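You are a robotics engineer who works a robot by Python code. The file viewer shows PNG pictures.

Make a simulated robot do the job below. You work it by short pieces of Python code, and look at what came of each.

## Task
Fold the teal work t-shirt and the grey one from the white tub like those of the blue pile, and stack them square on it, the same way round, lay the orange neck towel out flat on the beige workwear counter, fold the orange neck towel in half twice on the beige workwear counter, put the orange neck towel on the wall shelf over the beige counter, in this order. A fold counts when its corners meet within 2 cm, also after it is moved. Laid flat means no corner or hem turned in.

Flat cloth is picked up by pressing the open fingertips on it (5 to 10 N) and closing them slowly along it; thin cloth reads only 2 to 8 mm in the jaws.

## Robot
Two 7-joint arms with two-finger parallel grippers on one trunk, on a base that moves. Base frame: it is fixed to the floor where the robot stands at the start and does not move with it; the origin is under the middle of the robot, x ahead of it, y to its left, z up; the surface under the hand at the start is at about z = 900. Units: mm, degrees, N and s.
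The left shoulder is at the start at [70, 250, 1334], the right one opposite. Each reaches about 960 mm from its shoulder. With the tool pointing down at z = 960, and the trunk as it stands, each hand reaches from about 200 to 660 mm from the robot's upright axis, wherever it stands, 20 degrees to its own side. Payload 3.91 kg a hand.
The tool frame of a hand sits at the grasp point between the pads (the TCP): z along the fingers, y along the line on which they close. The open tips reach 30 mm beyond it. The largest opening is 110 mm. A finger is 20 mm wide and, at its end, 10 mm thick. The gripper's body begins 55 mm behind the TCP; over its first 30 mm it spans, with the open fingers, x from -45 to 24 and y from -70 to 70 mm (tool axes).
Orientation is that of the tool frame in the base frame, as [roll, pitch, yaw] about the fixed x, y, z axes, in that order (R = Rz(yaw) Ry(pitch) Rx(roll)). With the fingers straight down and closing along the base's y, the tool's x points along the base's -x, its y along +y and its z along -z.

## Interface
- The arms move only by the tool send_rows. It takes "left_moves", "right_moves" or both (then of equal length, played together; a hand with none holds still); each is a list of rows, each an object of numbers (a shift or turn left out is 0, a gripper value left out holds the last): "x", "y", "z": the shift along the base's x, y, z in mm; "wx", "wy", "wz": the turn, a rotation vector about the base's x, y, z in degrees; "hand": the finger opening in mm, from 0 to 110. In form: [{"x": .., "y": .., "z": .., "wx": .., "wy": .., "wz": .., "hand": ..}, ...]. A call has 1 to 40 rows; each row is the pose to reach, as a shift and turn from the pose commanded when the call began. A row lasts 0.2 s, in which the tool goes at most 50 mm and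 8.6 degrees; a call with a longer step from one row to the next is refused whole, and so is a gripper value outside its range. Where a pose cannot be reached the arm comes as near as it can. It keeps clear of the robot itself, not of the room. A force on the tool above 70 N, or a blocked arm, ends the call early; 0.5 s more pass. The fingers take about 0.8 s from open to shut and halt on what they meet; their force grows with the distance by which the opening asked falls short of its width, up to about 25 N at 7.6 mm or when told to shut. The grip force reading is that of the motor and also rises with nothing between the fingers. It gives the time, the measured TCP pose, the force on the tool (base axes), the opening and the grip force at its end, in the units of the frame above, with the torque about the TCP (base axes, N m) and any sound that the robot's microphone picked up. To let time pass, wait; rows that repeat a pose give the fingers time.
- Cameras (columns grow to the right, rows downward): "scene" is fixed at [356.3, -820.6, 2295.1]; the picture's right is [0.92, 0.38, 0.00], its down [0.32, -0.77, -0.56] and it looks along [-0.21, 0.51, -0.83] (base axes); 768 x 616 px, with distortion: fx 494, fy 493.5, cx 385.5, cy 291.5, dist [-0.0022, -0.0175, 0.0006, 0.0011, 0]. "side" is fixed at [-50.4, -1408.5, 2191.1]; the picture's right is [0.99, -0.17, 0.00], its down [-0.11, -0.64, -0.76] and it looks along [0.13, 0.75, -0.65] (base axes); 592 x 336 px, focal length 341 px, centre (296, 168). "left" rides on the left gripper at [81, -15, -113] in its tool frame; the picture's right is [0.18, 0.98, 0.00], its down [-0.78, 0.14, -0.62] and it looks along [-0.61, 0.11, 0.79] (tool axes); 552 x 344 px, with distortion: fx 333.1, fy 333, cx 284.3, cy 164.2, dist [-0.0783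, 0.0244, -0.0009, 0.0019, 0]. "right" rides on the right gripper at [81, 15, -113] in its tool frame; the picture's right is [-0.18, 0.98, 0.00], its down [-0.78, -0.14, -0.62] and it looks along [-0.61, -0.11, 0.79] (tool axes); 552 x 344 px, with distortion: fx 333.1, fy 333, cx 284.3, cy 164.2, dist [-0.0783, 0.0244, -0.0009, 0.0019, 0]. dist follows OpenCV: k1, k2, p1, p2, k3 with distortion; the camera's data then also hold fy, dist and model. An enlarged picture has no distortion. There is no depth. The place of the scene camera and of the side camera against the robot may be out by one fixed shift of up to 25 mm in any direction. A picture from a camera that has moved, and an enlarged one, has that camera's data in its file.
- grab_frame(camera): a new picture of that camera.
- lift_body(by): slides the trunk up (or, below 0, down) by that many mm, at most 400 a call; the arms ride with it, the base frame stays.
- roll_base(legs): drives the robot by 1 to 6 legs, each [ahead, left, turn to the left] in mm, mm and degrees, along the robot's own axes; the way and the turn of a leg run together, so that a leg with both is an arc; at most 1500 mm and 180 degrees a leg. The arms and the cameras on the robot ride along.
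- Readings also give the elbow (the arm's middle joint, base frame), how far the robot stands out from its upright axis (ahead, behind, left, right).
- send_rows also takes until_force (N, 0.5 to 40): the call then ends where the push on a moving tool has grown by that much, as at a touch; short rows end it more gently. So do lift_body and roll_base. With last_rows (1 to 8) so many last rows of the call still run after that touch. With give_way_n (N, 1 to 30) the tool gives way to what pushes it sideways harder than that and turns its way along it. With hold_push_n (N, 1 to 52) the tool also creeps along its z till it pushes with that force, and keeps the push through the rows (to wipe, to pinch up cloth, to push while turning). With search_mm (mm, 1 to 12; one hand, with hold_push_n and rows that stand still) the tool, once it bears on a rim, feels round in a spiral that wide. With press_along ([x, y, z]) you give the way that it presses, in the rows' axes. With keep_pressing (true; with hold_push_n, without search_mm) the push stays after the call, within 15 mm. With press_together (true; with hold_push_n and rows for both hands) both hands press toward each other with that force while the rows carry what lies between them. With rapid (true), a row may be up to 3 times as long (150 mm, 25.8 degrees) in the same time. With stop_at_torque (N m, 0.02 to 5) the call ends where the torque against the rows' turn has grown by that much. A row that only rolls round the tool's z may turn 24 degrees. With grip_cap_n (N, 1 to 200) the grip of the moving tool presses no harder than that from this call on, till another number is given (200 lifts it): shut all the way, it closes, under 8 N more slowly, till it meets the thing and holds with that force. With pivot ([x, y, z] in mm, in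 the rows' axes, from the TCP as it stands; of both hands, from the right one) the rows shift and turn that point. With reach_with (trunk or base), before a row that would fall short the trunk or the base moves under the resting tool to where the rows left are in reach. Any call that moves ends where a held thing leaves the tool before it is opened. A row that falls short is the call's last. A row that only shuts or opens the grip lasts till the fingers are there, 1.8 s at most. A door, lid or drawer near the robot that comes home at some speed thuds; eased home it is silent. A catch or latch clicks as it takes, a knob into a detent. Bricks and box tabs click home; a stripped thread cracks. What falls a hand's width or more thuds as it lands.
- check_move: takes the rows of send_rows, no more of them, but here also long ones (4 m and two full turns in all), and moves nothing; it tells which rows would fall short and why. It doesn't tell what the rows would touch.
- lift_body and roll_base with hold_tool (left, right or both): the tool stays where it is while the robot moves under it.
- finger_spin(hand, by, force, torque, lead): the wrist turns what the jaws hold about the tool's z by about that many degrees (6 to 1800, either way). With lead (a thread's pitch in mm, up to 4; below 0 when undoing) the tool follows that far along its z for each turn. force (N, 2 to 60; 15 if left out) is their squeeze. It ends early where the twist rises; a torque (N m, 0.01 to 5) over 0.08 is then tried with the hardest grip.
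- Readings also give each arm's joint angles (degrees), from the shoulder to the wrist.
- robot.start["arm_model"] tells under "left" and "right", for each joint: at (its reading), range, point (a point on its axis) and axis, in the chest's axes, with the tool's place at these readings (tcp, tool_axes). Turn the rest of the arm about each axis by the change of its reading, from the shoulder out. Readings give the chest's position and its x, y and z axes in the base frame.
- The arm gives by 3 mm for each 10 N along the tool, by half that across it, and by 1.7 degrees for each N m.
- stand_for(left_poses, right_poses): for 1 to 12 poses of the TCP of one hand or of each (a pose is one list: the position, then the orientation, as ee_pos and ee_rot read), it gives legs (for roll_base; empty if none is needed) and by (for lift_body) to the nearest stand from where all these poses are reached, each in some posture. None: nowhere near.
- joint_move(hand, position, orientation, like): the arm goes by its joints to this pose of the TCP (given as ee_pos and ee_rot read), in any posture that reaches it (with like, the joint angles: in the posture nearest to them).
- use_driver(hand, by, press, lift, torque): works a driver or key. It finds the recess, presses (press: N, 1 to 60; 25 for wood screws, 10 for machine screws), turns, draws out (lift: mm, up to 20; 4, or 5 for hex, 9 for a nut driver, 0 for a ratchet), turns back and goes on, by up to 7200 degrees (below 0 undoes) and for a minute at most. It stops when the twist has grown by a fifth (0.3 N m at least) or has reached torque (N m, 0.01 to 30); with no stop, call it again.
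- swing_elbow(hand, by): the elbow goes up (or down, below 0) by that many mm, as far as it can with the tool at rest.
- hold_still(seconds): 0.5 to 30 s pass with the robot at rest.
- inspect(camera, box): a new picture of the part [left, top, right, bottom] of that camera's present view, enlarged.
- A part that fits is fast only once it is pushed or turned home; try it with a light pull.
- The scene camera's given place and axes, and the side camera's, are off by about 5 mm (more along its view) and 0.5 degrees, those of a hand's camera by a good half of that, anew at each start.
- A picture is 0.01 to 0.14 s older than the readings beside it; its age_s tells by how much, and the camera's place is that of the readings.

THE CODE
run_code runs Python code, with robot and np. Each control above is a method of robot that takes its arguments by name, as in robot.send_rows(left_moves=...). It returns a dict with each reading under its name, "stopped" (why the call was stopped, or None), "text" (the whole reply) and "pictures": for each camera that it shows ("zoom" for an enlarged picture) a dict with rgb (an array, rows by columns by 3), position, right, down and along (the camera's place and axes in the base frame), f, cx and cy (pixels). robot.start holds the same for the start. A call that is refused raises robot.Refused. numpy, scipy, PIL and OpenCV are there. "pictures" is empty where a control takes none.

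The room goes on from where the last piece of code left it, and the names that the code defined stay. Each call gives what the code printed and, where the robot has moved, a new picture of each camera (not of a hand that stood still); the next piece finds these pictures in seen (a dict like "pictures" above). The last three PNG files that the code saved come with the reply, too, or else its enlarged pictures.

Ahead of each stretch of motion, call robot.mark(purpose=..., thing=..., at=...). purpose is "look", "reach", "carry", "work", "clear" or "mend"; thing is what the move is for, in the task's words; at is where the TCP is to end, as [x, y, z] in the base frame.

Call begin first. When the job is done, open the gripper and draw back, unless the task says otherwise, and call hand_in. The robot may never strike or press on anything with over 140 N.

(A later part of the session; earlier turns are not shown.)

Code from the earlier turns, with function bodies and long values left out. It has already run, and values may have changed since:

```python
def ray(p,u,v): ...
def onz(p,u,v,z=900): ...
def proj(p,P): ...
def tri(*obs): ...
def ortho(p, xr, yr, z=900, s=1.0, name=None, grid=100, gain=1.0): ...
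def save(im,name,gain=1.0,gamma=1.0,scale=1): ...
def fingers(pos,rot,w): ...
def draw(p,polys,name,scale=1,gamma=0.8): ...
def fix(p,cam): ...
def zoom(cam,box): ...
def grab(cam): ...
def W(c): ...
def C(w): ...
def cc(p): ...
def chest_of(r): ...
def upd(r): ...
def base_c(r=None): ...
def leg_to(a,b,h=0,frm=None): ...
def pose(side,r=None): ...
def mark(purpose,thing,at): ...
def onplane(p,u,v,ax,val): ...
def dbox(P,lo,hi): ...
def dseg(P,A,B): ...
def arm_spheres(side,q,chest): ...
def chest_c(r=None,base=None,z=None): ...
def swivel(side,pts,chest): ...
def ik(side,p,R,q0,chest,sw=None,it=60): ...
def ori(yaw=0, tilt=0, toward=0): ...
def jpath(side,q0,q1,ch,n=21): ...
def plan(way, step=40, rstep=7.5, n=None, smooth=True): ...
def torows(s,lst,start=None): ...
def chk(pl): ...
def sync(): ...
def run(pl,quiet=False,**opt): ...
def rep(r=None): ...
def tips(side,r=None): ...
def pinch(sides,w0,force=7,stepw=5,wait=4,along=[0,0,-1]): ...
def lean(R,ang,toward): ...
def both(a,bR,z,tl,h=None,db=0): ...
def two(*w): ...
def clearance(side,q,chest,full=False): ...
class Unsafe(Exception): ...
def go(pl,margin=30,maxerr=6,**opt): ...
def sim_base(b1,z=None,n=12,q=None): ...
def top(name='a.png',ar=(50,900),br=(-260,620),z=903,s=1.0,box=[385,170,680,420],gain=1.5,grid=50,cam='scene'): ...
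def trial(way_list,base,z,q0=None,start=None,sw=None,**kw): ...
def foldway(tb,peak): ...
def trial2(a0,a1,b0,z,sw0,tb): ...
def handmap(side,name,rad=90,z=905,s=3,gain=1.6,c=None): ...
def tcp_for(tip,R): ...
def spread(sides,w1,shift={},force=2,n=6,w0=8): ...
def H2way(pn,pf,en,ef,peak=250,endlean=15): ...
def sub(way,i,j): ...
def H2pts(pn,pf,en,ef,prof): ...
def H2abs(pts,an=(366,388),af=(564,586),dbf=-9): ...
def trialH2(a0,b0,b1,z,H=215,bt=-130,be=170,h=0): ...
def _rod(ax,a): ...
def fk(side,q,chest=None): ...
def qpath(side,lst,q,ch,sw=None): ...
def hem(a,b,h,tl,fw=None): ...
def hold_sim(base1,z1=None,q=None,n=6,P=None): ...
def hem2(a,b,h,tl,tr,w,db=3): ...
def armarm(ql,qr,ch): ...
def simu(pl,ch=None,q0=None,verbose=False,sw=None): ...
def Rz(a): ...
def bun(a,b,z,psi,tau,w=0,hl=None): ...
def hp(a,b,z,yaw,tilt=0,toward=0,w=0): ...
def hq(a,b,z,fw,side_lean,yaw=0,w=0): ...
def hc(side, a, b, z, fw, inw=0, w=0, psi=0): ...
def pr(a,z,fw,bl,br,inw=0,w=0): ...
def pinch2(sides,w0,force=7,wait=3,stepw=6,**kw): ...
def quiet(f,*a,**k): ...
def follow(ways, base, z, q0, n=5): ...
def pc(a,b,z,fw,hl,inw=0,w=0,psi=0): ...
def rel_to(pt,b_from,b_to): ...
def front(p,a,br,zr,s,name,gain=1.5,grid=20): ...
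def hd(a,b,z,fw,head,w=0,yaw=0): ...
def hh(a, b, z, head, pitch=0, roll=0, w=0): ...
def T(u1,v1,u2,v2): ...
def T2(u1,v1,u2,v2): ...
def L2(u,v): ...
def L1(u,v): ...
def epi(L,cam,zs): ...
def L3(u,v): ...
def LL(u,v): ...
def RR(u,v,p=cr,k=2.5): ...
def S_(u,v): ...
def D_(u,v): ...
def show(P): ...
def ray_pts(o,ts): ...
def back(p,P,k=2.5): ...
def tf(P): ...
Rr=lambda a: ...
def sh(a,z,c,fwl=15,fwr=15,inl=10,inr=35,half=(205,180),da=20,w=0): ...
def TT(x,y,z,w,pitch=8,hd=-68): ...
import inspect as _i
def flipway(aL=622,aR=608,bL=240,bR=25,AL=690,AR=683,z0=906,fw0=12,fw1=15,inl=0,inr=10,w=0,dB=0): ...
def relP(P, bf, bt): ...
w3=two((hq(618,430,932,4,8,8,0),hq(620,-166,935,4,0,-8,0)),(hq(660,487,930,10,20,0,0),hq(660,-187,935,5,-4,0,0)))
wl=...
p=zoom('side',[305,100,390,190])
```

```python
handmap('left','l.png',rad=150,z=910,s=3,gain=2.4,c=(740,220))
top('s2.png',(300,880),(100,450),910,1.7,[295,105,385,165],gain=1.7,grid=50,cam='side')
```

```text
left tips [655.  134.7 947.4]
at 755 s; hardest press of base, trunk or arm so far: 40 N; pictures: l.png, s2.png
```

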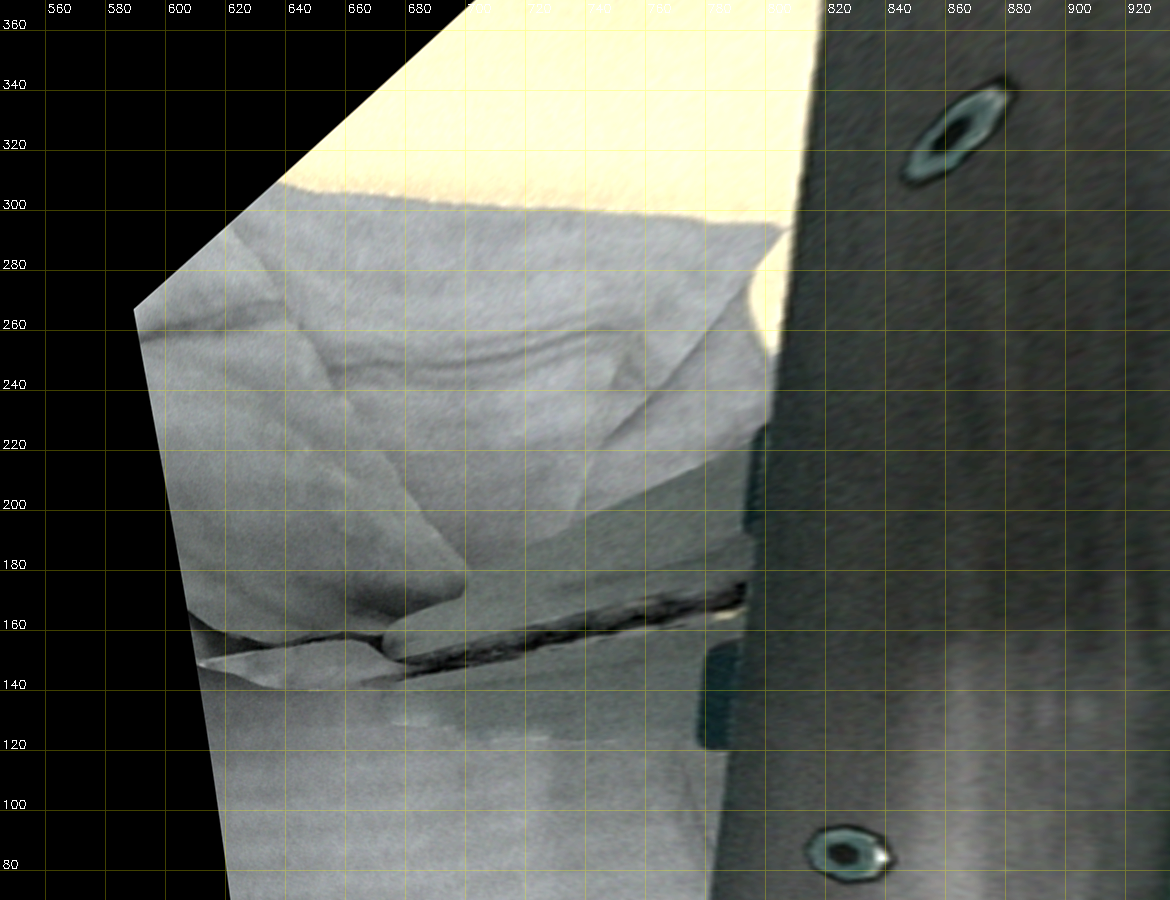

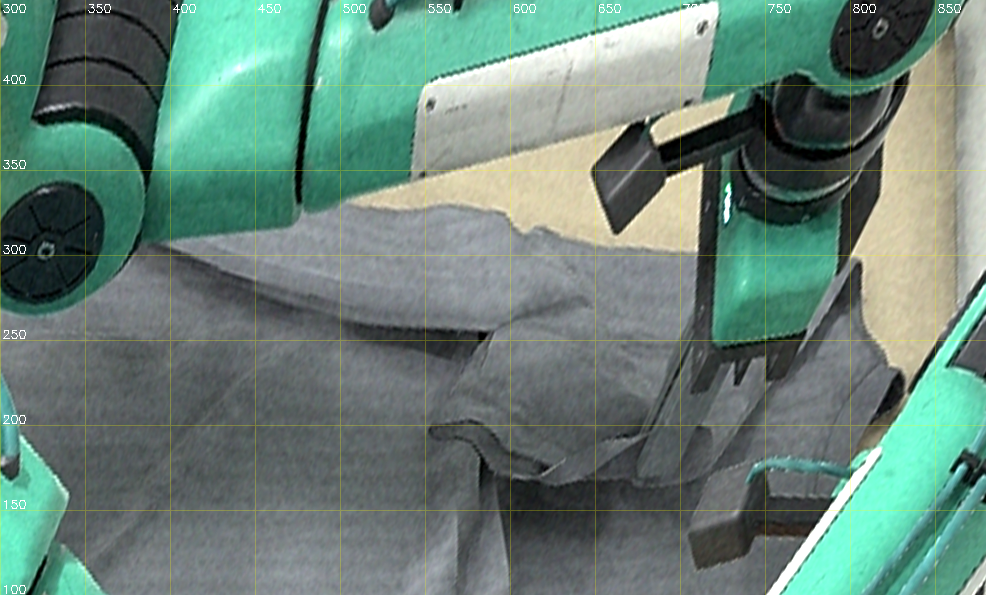

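```python
wl=two((hq(668,120,934,8,5,-5,0),hq(655,-138,1014,8,10,0,0)),(hq(680,112,917,7,5,-8,0),hq(655,-138,1014,8,10,0,0)))
r=go(plan({'left':wl['left']},step=14),margin=30)
handmap('left','l.png',rad=150,z=910,s=3,gain=2.4,c=(740,220))
top('s2.png',(300,880),(100,450),910,1.7,[295,105,385,165],gain=1.7,grid=50,cam='side')
```

```text
sim left 4 rows; clear (77, 'counter', 18, 3) err 0 q [50, -4, -23, 57, 8, -99, 6] elb [ 302.  186. 1060.] sw 15
t 755.7 stopped: None | base [-58.9 -70.    6.1] chest z 1303.6
  left tcp [676.6 110.3 946.2] z [0.12, 0.08, -0.99] y [0.14, 0.99, 0.1] F [-0.9  1.   0.7] w 3.3 g 18.9 elb [ 299.  188. 1058.] q [49, -4, -22, 58, 8, -100, 6] sw 15 clr 78 counter
  right tcp [ 650.5 -143.4 1042.9] z [0.13, 0.18, -0.98] y [0.0, 0.98, 0.18] F [-0.1  0.2  0. ] w 3.3 g 24.4 elb [ 386. -459. 1177.] q [68, 30, -66, 83, 69, -87, 54] sw 68 clr 145 pile
  extra {'hardest press of base, trunk or arm so far': '40 N', 'stops so far': 1}
left tips [680.2 112.8 916.5]
at 756 s; hardest press of base, trunk or arm so far: 40 N; pictures: scene, left, side, l.png, s2.png
```

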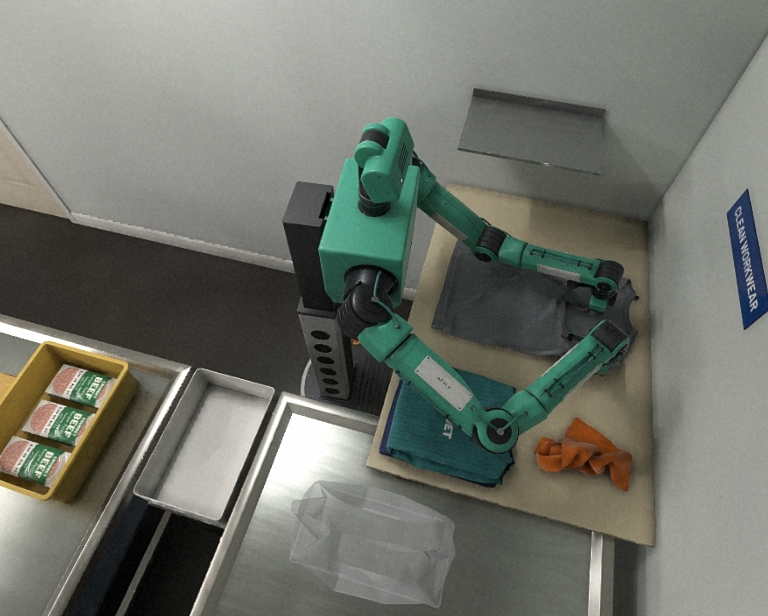

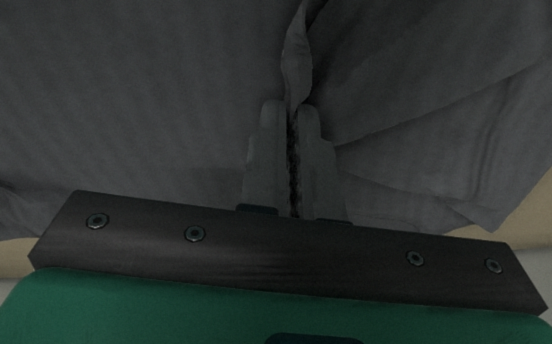

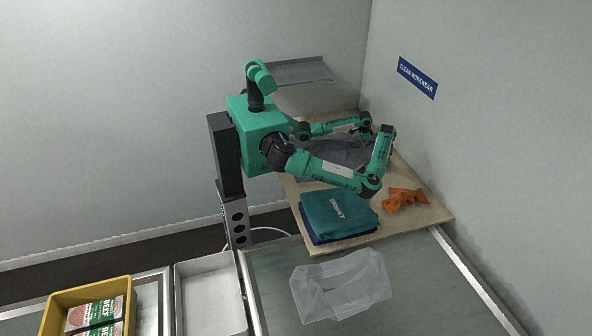

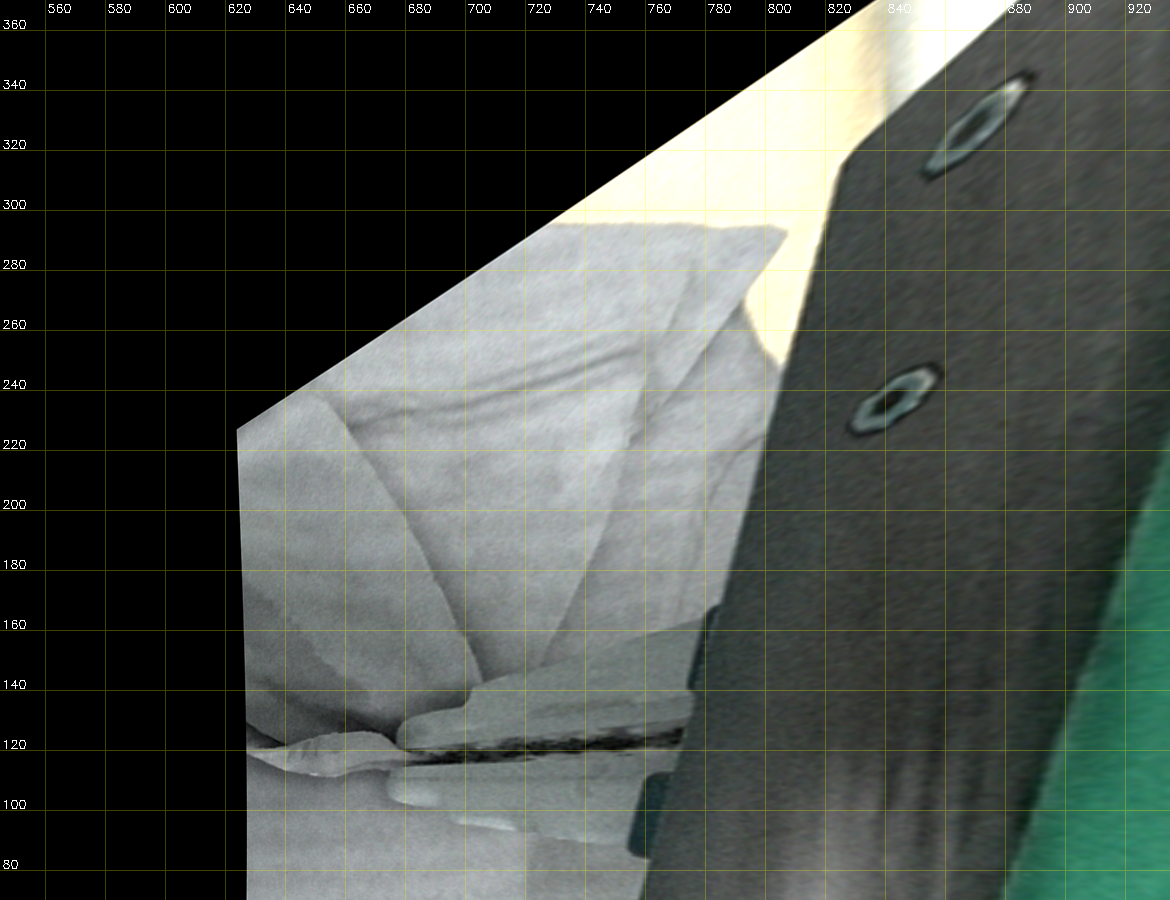

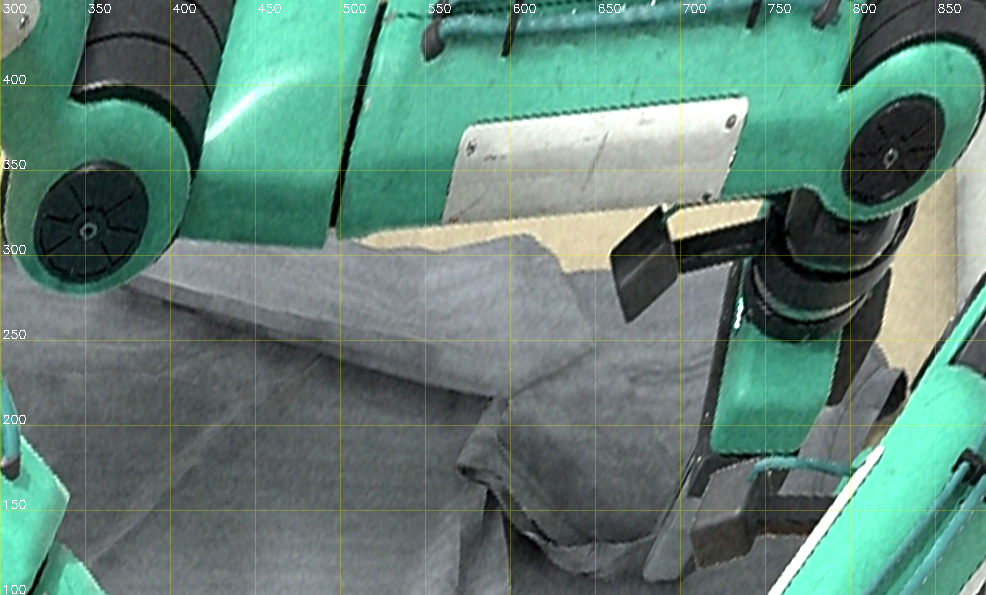

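```python
mark('clear','grey t-shirt',(640,430,975))
r=upd(robot.send_rows(left_moves=[{'hand':24}]*2)); sync()
w=two((hq(680,100,924,7,5,-8,24),hq(655,-138,1014,8,10,0,0)),(hq(678,102,965,7,5,-6,30),hq(655,-130,1022,8,10,0,0)),(hq(660,260,1000,8,12,0,30),hq(657,-70,1052,10,12,0,0)))
r=go(plan(w,step=32),margin=30)
mark('work','grey t-shirt',(678,227,922))
w=two((hq(640,380,985,8,16,0,30),hq(657,20,1058,12,13,0,0)),(hq(630,440,965,8,16,0,30),hq(657,115,1032,17,20,0,0)),(hq(630,440,965,8,16,0,30),hq(660,180,980,20,25,0,0)),(hq(630,440,965,8,16,0,30),hq(668,208,945,20,25,4,0)))
r=go(plan(w,step=26),margin=30)
top('s1.png',(100,900),(-270,590),905,1.25,[350,170,680,440])
handmap('right','r.png',rad=150,z=910,s=3,gain=1.6,c=(740,120))
top('s2.png',(300,880),(-150,400),910,1.7,[295,115,390,190],gain=1.7,grid=50,cam='side')
```

```text
sim left 7 rows; clear (79, 'shelf', 3, 6) err 0 q [50, 8, -19, 71, 8, -110, 4] elb [ 294.  269. 1064.] sw 20
 sim right 7 rows; clear (147, 'pile', 7, 0) err 0 q [71, 23, -66, 81, 67, -87, 59] elb [ 409. -411. 1189.] sw 66
t 758.7 stopped: None | base [-58.9 -70.1   6. ] chest z 1304.1
  left tcp [ 655.4  252.6 1029.5] z [0.14, 0.21, -0.97] y [0.0, 0.98, 0.21] F [-0.5  0.6  0.4] w 30.3 g 0.1 elb [ 290.  269. 1062.] q [50, 8, -19, 72, 7, -111, 4] sw 19 clr 79 shelf
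  right tcp [ 651.7  -76.  1080.8] z [0.18, 0.2, -0.96] y [-0.01, 0.98, 0.21] F [-0.2  0.4  0.6] w 3.3 g 24.6 elb [ 407. -414. 1192.] q [71, 24, -66, 82, 68, -87, 59] sw 67 clr 161 pile
  extra {'hardest press of base, trunk or arm so far': '40 N', 'stops so far': 1}
 sim left 14 rows; clear (27, 'shelf', 14, 4) err 0 q [46, 22, -14, 69, 11, -102, -7] elb [ 248.  360. 1058.] sw 26
 sim right 14 rows; clear (82, 'counter', 18, 13) err 0 q [66, -9, -72, 47, 52, -58, 61] elb [ 389. -188. 1151.] sw 61
Traceback (most recent call last):
  File "code280", line 7, in <module>
    r=go(plan(w,step=26),margin=30)
  File "code24", line 25, in go
    if o['clear']<margin or o['err']>maxerr: raise Unsafe('not run: clearance %s, ik error %s'%(o['clear'],o['err']))
                                             ^^^^^^^^^^^^^^^^^^^^^^^^^^^^^^^^^^^^^^^^^^^^^^^^^^^^^^^^^^^^^^^^^^^^^^^^
Unsafe: not run: clearance 27, ik error 0.02665060698168648
at 759 s; hardest press of base, trunk or arm so far: 40 N; pictures: scene, right, left, side
```

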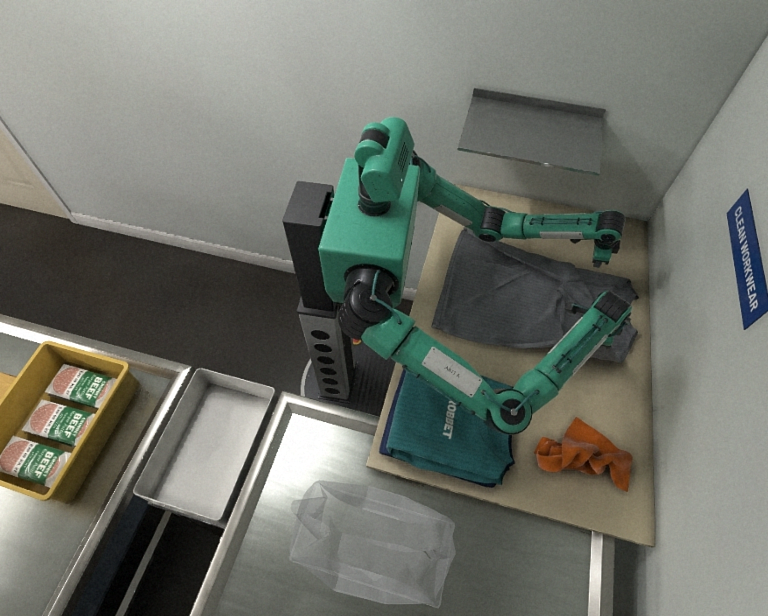

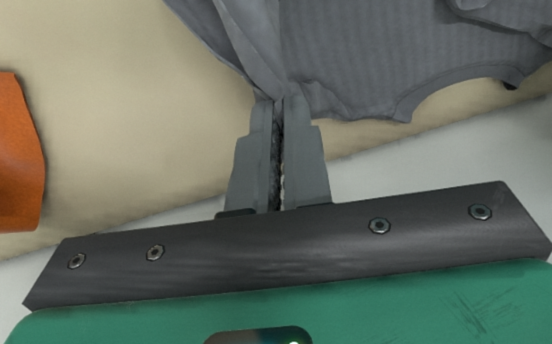

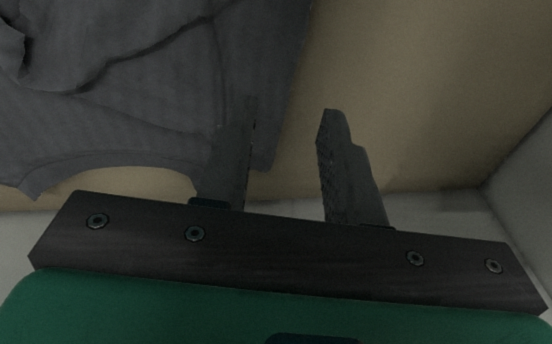

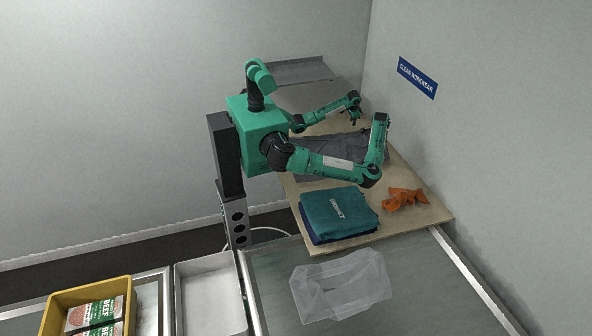

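```python
w=two((hq(650,355,968,6,14,0,30),hq(657,20,1058,12,13,0,0)),(hq(640,400,955,6,13,0,30),hq(657,115,1032,17,20,0,0)),(hq(640,400,955,6,13,0,30),hq(660,180,980,20,25,0,0)),(hq(640,400,955,6,13,0,30),hq(668,208,945,20,25,4,0)))
r=go(plan(w,step=26),margin=30)
top('s1.png',(100,900),(-270,590),905,1.25,[350,170,680,440])
handmap('right','r.png',rad=150,z=910,s=3,gain=1.6,c=(740,120))
top('s2.png',(300,880),(-150,400),910,1.7,[295,115,390,190],gain=1.7,grid=50,cam='side')
```

```text
sim left 13 rows; clear (51, 'shelf', 14, 4) err 0 q [47, 18, -14, 66, 11, -103, -5] elb [ 263.  338. 1059.] sw 23
 sim right 13 rows; clear (82, 'counter', 18, 12) err 0 q [66, -9, -72, 47, 52, -58, 61] elb [ 389. -188. 1151.] sw 61
t 762.8 stopped: None | base [-58.9 -70.    6.1] chest z 1303.5
  left tcp [637.3 394.  983.6] z [0.1, 0.22, -0.97] y [-0.01, 0.97, 0.22] F [-0.6  0.4  0.3] w 30.3 g 0.0 elb [ 260.  337. 1058.] q [47, 18, -14, 67, 11, -104, -5] sw 23 clr 50 shelf
  right tcp [658.  196.  970.8] z [0.34, 0.4, -0.85] y [-0.06, 0.91, 0.4] F [-0.3 -0.3  0.5] w 3.3 g 24.9 elb [ 388. -194. 1151.] q [66, -9, -72, 49, 52, -58, 63] sw 61 clr 84 counter
  extra {'hardest press of base, trunk or arm so far': '40 N', 'stops so far': 1}
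right tips [668.3 207.9 945.3]
at 763 s; hardest press of base, trunk or arm so far: 40 N; pictures: scene, right, left, side, s1.png, r.png, s2.png
```

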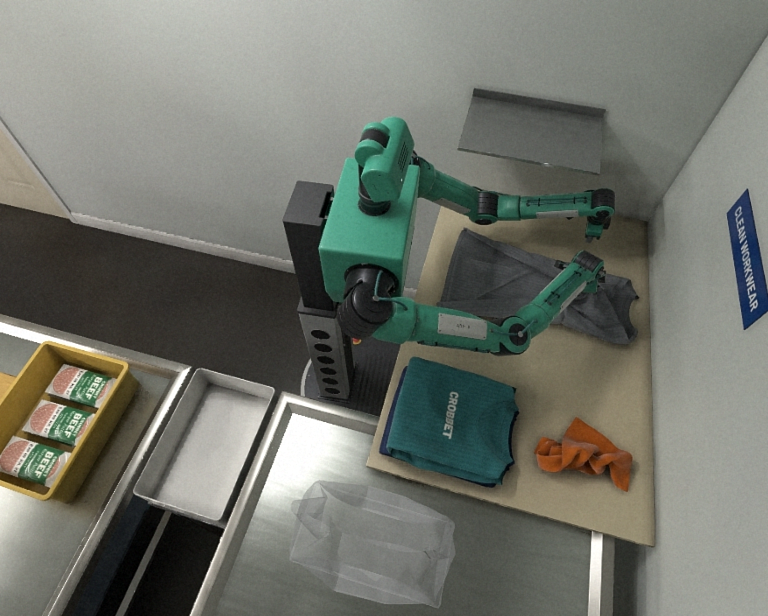

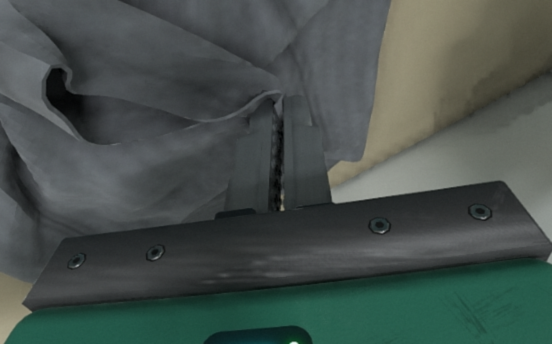

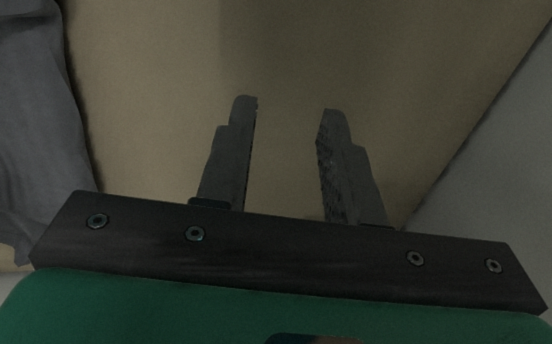

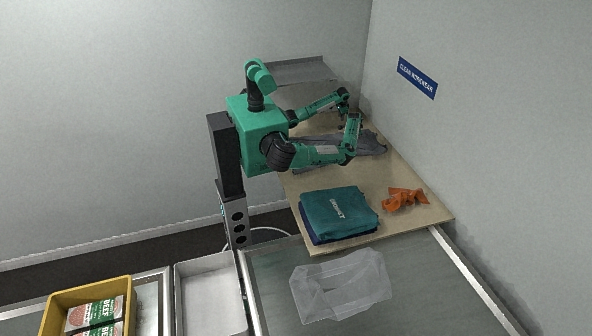

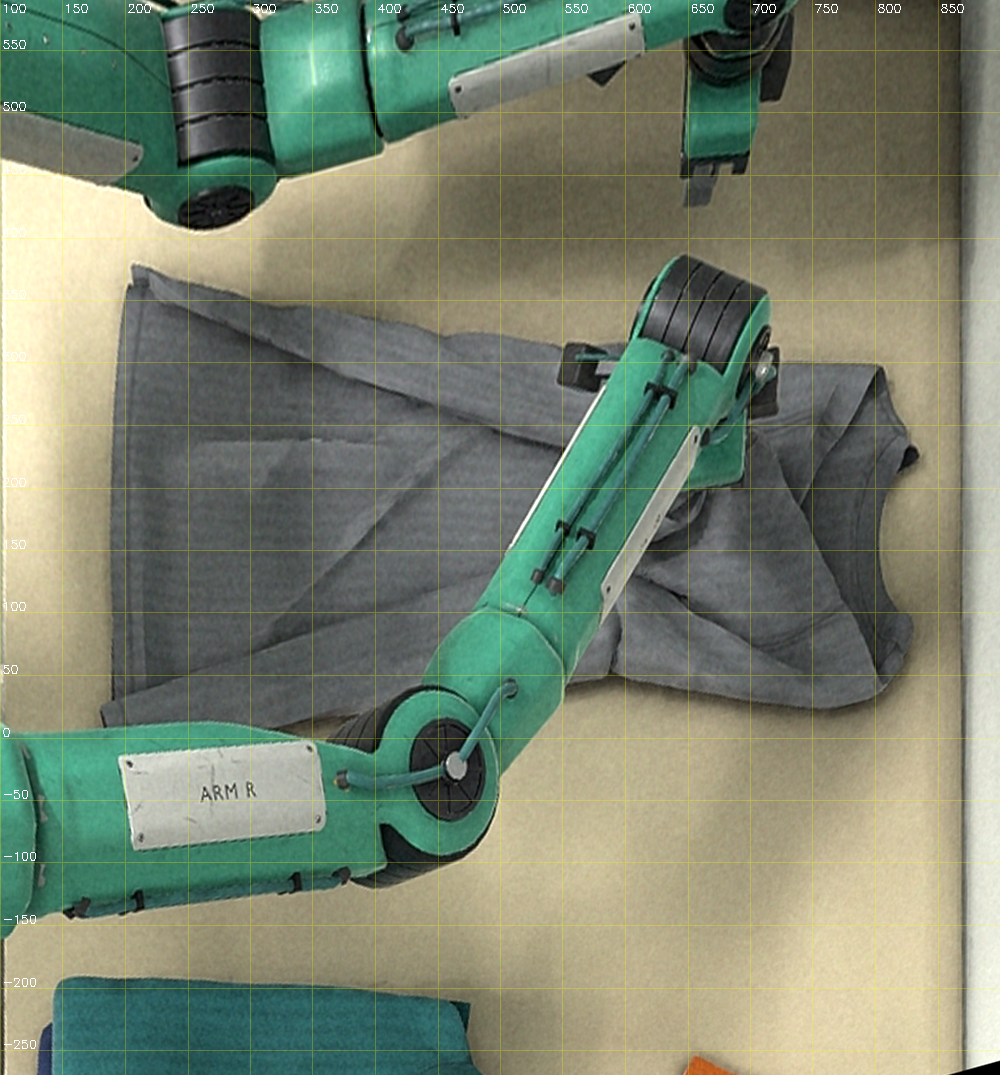

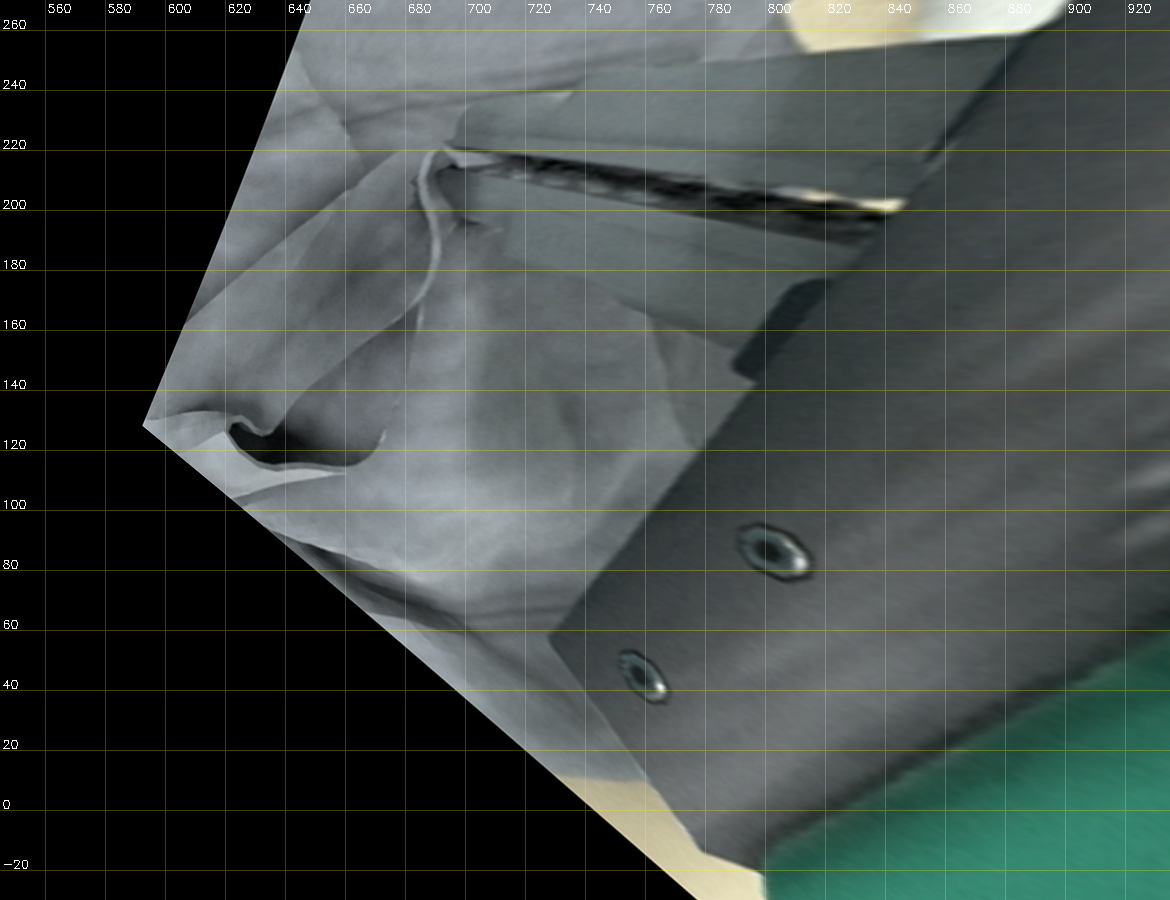

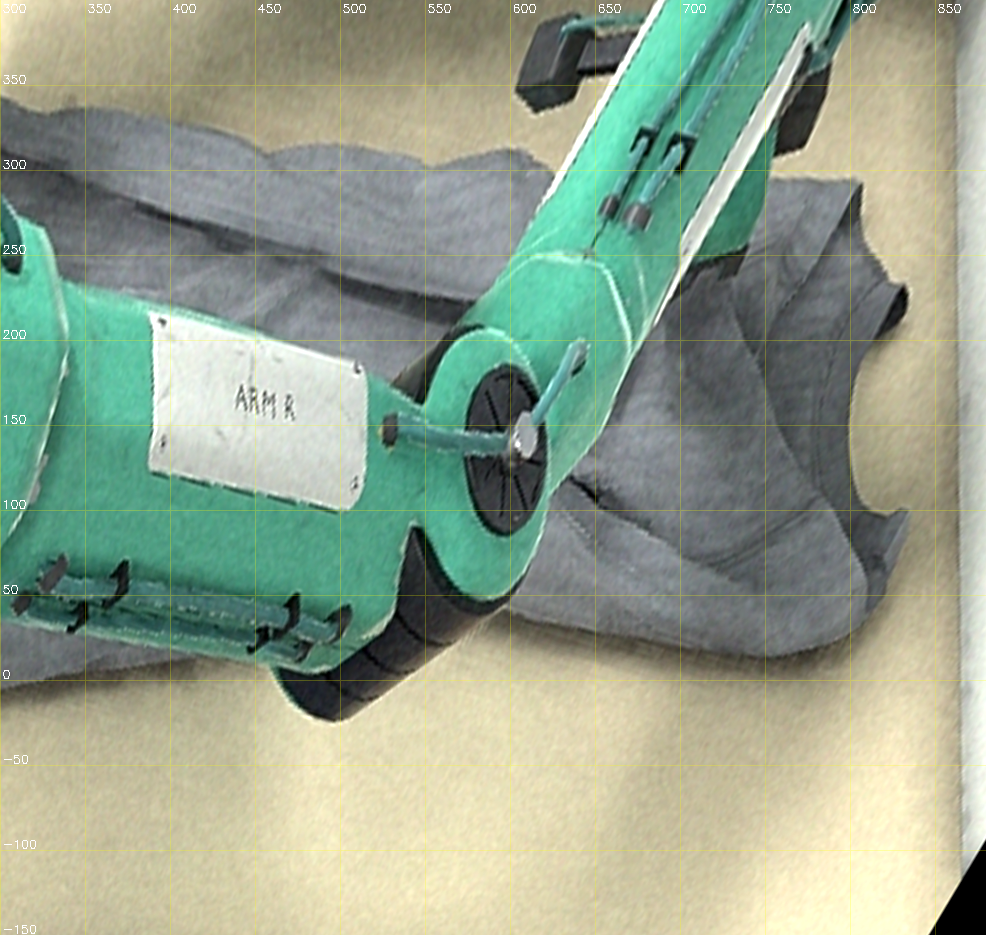

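```python
r=go(plan({'right':[hq(660,206,922,18,22,2,0)]},step=12),margin=30)
mark('clear','grey t-shirt',(560,60,1000))
r=upd(robot.send_rows(right_moves=[{'hand':26}]*2)); sync()
w={'right':[hq(660,216,930,18,22,2,26),hq(655,205,975,18,20,0,30),hq(590,40,1010,14,10,0,36)]}
r=go(plan(w,step=34),margin=30)
top('s1.png',(100,900),(-270,590),905,1.25,[350,170,680,440])
top('s2.png',(100,880),(-150,450),910,1.4,[270,110,390,190],gain=1.7,grid=50,cam='side')
```

```text
sim right 2 rows; clear (63, 'counter', 18, 1) err 0 q [66, -11, -73, 44, 53, -59, 61] elb [ 383. -177. 1147.] sw 61
t 763.7 stopped: None | base [-58.9 -70.    6.1] chest z 1303.5
  left tcp [637.4 394.2 983.5] z [0.1, 0.22, -0.97] y [-0.01, 0.97, 0.22] F [-0.4  0.7  0.3] w 30.3 g 0.2 elb [ 260.  337. 1058.] q [47, 18, -14, 67, 11, -104, -5] sw 23 clr 51 shelf
  right tcp [651.1 195.5 949. ] z [0.3, 0.35, -0.88] y [-0.03, 0.93, 0.36] F [-0.2 -0.2  0.5] w 3.3 g 24.7 elb [ 382. -180. 1148.] q [66, -10, -72, 45, 53, -60, 62] sw 61 clr 66 counter
  extra {'hardest press of base, trunk or arm so far': '40 N', 'stops so far': 1}
 sim right 8 rows; clear (89, 'counter', 18, 0) err 0 q [68, 13, -72, 85, 57, -87, 74] elb [ 412. -341. 1163.] sw 67
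 arm-arm (56, 18, 17, 0)
t 767.1 stopped: None | base [-58.9 -70.    6.1] chest z 1303.1
  left tcp [637.5 394.4 983.2] z [0.1, 0.22, -0.97] y [-0.01, 0.97, 0.22] F [-0.1  0.1  0.5] w 30.3 g 0.1 elb [ 259.  341. 1060.] q [47, 19, -15, 67, 12, -104, -4] sw 24 clr 51 shelf
  right tcp [ 582.5   33.7 1038.1] z [0.24, 0.17, -0.96] y [0.0, 0.98, 0.17] F [-0.8 -0.1  0.4] w 36.3 g 0.0 elb [ 411. -346. 1165.] q [68, 14, -72, 86, 57, -86, 74] sw 67 clr 135 pile
  extra {'hardest press of base, trunk or arm so far': '40 N', 'stops so far': 1}
at 767 s; hardest press of base, trunk or arm so far: 40 N; pictures: scene, right, side, s1.png, s2.png
```

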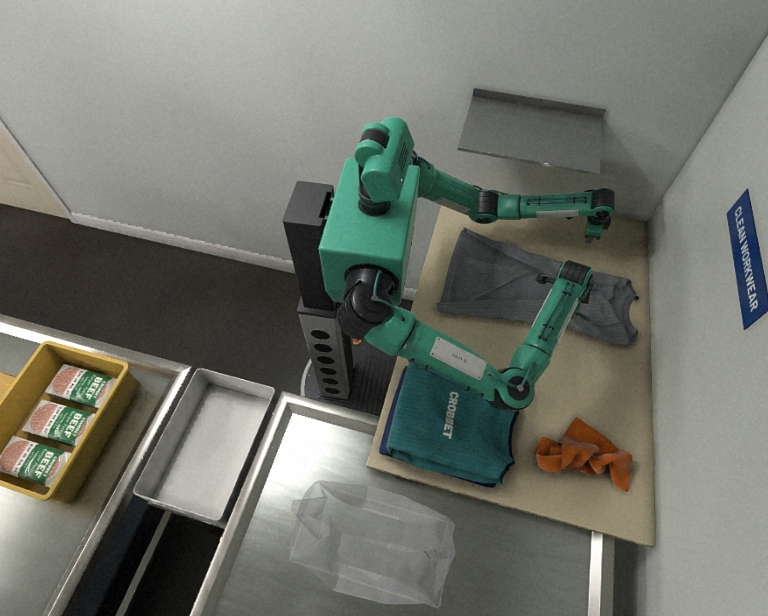

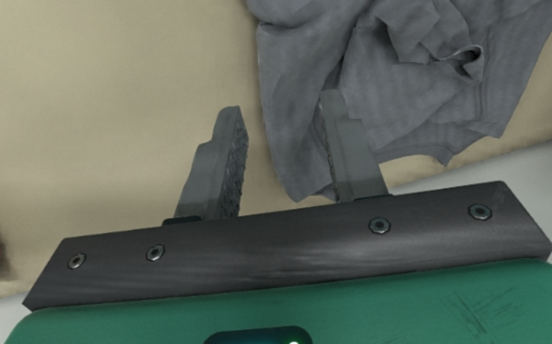

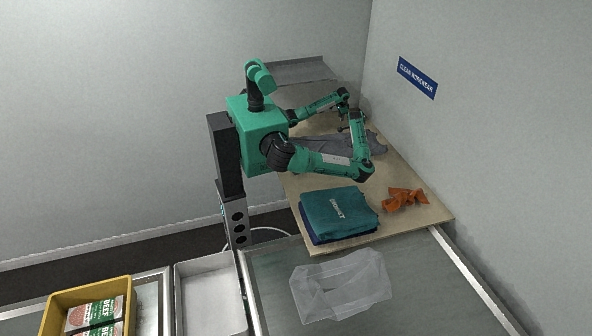

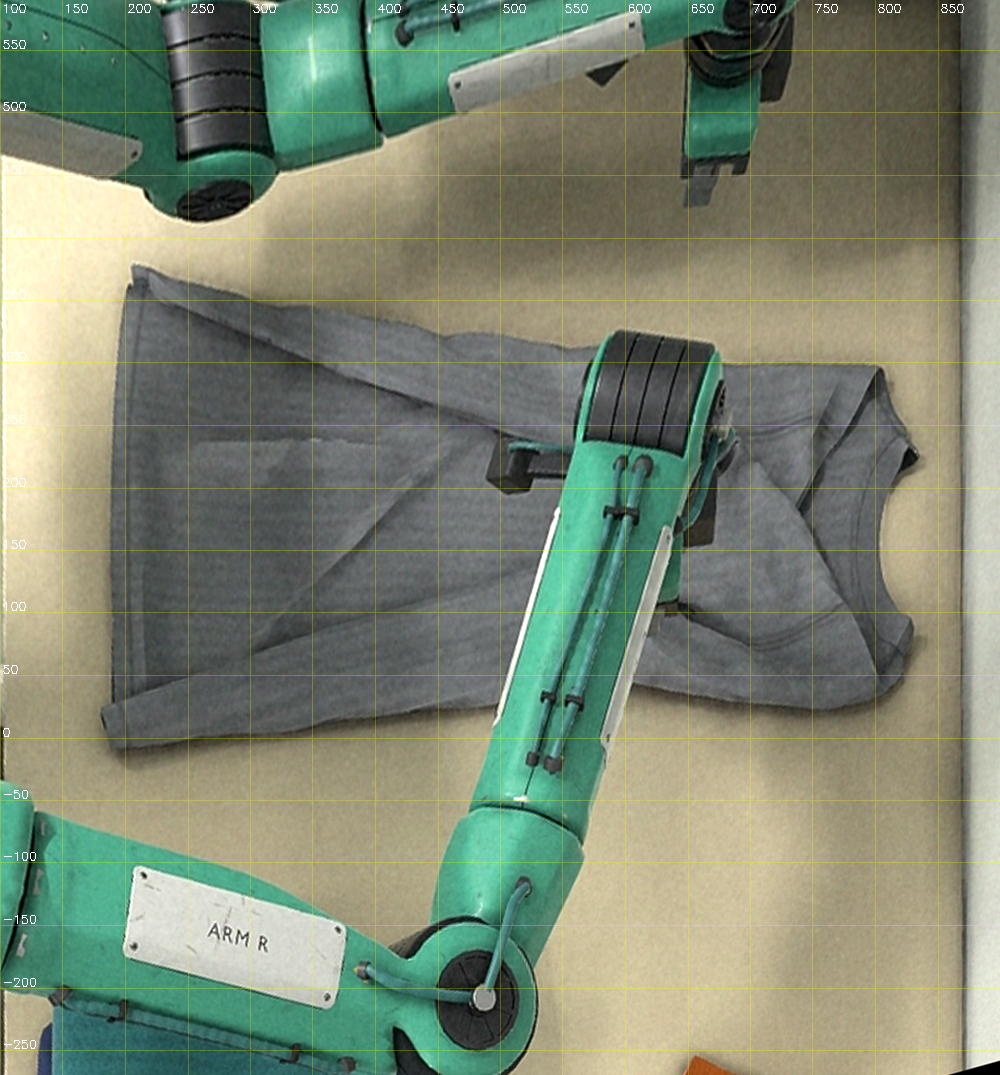

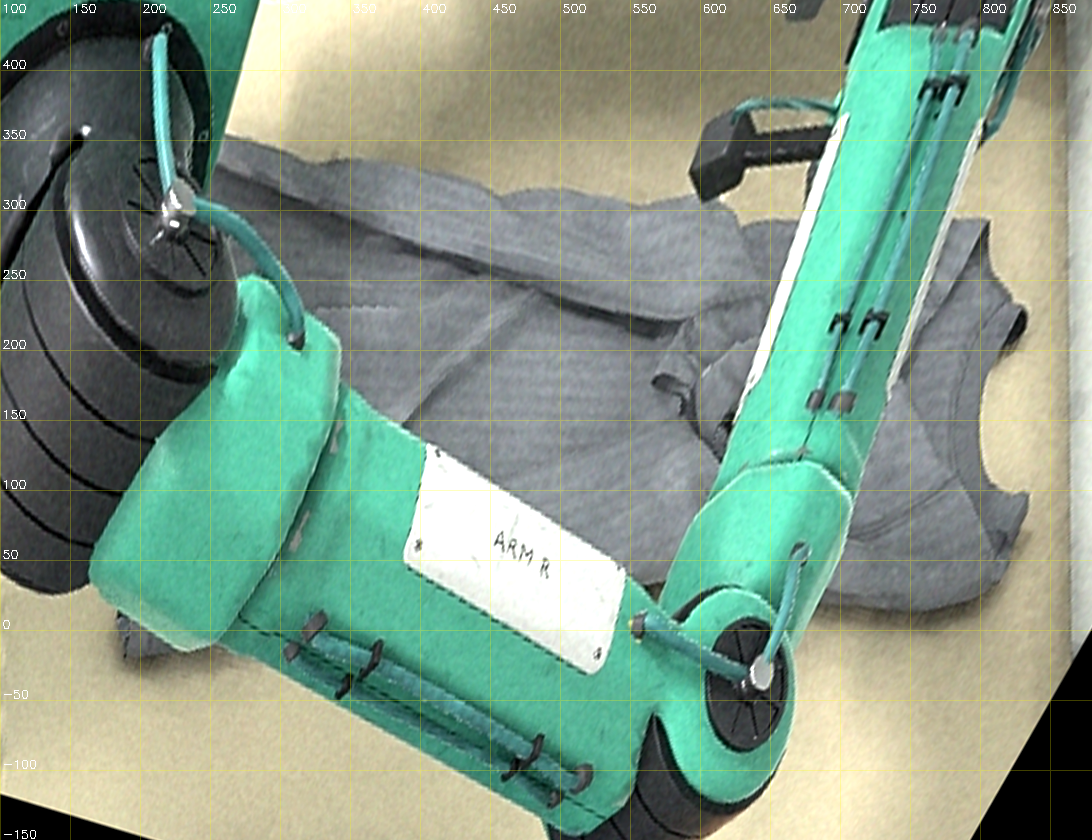

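```python
b1=base_c(); print(b1)
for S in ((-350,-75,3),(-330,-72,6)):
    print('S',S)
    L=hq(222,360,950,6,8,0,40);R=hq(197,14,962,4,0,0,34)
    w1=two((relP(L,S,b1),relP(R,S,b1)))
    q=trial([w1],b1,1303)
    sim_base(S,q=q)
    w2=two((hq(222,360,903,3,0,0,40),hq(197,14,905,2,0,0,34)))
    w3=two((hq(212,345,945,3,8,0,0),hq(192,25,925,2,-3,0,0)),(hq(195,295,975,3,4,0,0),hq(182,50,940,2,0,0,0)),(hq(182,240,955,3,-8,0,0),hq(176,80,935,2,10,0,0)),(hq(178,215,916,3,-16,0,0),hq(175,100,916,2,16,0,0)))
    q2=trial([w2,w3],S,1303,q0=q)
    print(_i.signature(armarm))
```

```text
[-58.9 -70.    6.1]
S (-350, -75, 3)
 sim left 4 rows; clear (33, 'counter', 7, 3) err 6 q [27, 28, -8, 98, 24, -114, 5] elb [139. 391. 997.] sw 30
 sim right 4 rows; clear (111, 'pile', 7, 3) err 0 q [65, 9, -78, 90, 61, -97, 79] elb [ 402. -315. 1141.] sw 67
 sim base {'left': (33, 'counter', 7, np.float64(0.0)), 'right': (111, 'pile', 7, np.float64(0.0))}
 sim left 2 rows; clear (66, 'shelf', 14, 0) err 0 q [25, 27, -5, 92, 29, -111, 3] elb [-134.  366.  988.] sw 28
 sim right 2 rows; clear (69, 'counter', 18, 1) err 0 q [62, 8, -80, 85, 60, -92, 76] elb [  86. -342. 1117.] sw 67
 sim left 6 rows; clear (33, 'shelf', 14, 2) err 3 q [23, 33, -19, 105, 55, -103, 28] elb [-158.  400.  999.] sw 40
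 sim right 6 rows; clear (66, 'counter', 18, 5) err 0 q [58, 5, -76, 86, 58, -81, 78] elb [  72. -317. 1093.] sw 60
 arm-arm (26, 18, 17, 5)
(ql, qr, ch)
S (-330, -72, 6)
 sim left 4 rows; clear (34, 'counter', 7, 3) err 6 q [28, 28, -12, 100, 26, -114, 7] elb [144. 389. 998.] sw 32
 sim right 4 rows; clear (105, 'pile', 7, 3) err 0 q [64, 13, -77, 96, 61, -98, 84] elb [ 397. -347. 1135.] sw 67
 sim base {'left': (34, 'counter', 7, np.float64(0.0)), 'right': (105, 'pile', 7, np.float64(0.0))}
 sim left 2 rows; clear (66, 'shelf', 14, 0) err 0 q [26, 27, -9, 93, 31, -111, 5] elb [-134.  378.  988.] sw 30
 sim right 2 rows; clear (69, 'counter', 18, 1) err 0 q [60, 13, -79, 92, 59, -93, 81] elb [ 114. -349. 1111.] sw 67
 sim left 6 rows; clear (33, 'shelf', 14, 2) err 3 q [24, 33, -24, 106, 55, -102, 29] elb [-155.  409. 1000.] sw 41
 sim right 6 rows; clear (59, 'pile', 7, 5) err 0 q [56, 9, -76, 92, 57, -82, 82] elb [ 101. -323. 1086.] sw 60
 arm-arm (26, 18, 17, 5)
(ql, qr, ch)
at 767 s; hardest press of base, trunk or arm so far: 40 N; pictures: none, as the robot has not moved
```

```python
S=(-350,-75,3)
c=sim_base(S)
w1=two((hq(224,358,945,12,6,0,40),hq(199,14,955,5,0,0,34)))
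q=trial([w1],S,1303)
if c>=30:
    mark('reach','grey t-shirt',(222,360,903))
    r=upd(robot.roll_base(legs=[leg_to(*S)])); sync(); rep()
    r=go(plan(w1),margin=30)
    handmap('left','l.png',rad=110,z=905,s=4,gain=2.2,c=(230,340))
    handmap('right','r.png',rad=110,z=906,s=4,gain=1.4,c=(230,30))
    top('s1.png',(100,900),(-200,500),905,1.35,[370,190,680,420])
```

```text
sim base {'left': (40, 'shelf', 14, np.float64(0.18)), 'right': (135, 'pile', 7, np.float64(0.0))}
 sim left 4 rows; clear (44, 'shelf', 14, 0) err 0 q [23, 25, -2, 102, 21, -111, 1] elb [-143.  353.  976.] sw 24
 sim right 4 rows; clear (112, 'pile', 7, 3) err 0 q [65, 9, -78, 90, 60, -96, 79] elb [  96. -345. 1139.] sw 68
t 769.8 stopped: None | base [-356.5  -75.1    2.5] chest z 1303.4
  left tcp [370.7 347.4 983.1] z [0.11, 0.22, -0.97] y [0.05, 0.97, 0.22] F [0.1 0.6 0.7] w 30.3 g 0.0 elb [ -10.  317. 1060.] q [47, 19, -15, 67, 12, -104, -4] sw 24 clr 44 shelf
  right tcp [ 295.    -9.2 1037.7] z [0.25, 0.15, -0.96] y [0.06, 0.98, 0.17] F [-0.2  0.1  0.2] w 36.3 g 0.0 elb [ 101. -378. 1165.] q [68, 14, -72, 86, 57, -86, 74] sw 67 clr 136 pile
  extra {'hardest press of base, trunk or arm so far': '40 N', 'stops so far': 1}
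 sim left 4 rows; clear (47, 'shelf', 14, 0) err 0 q [23, 25, -2, 102, 21, -111, 1] elb [-143.  354.  975.] sw 24
 sim right 4 rows; clear (111, 'pile', 7, 3) err 0 q [65, 9, -78, 90, 60, -96, 79] elb [  96. -345. 1138.] sw 68
t 771.7 stopped: None | base [-356.5  -75.     2.5] chest z 1303.2
  left tcp [216.9 355.1 974.7] z [0.21, 0.11, -0.97] y [-0.0, 0.99, 0.11] F [-0.3  0.   0.2] w 40.3 g 0.0 elb [-147.  353.  976.] q [23, 25, -2, 103, 21, -111, 1] sw 24 clr 49 shelf
  right tcp [195.5  15.1 985.5] z [0.09, 0.0, -1.0] y [0.0, 1.0, 0.0] F [-0.7 -0.1  0. ] w 33.3 g 0.0 elb [  94. -346. 1139.] q [65, 9, -78, 91, 60, -96, 80] sw 68 clr 112 pile
  extra {'hardest press of base, trunk or arm so far': '40 N', 'stops so far': 1}
left tips [223.1 358.3 945.5]
right tips [198.1  15.1 955.6]
at 772 s; hardest press of base, trunk or arm so far: 40 N; pictures: scene, right, left, side, l.png, r.png, s1.png
```

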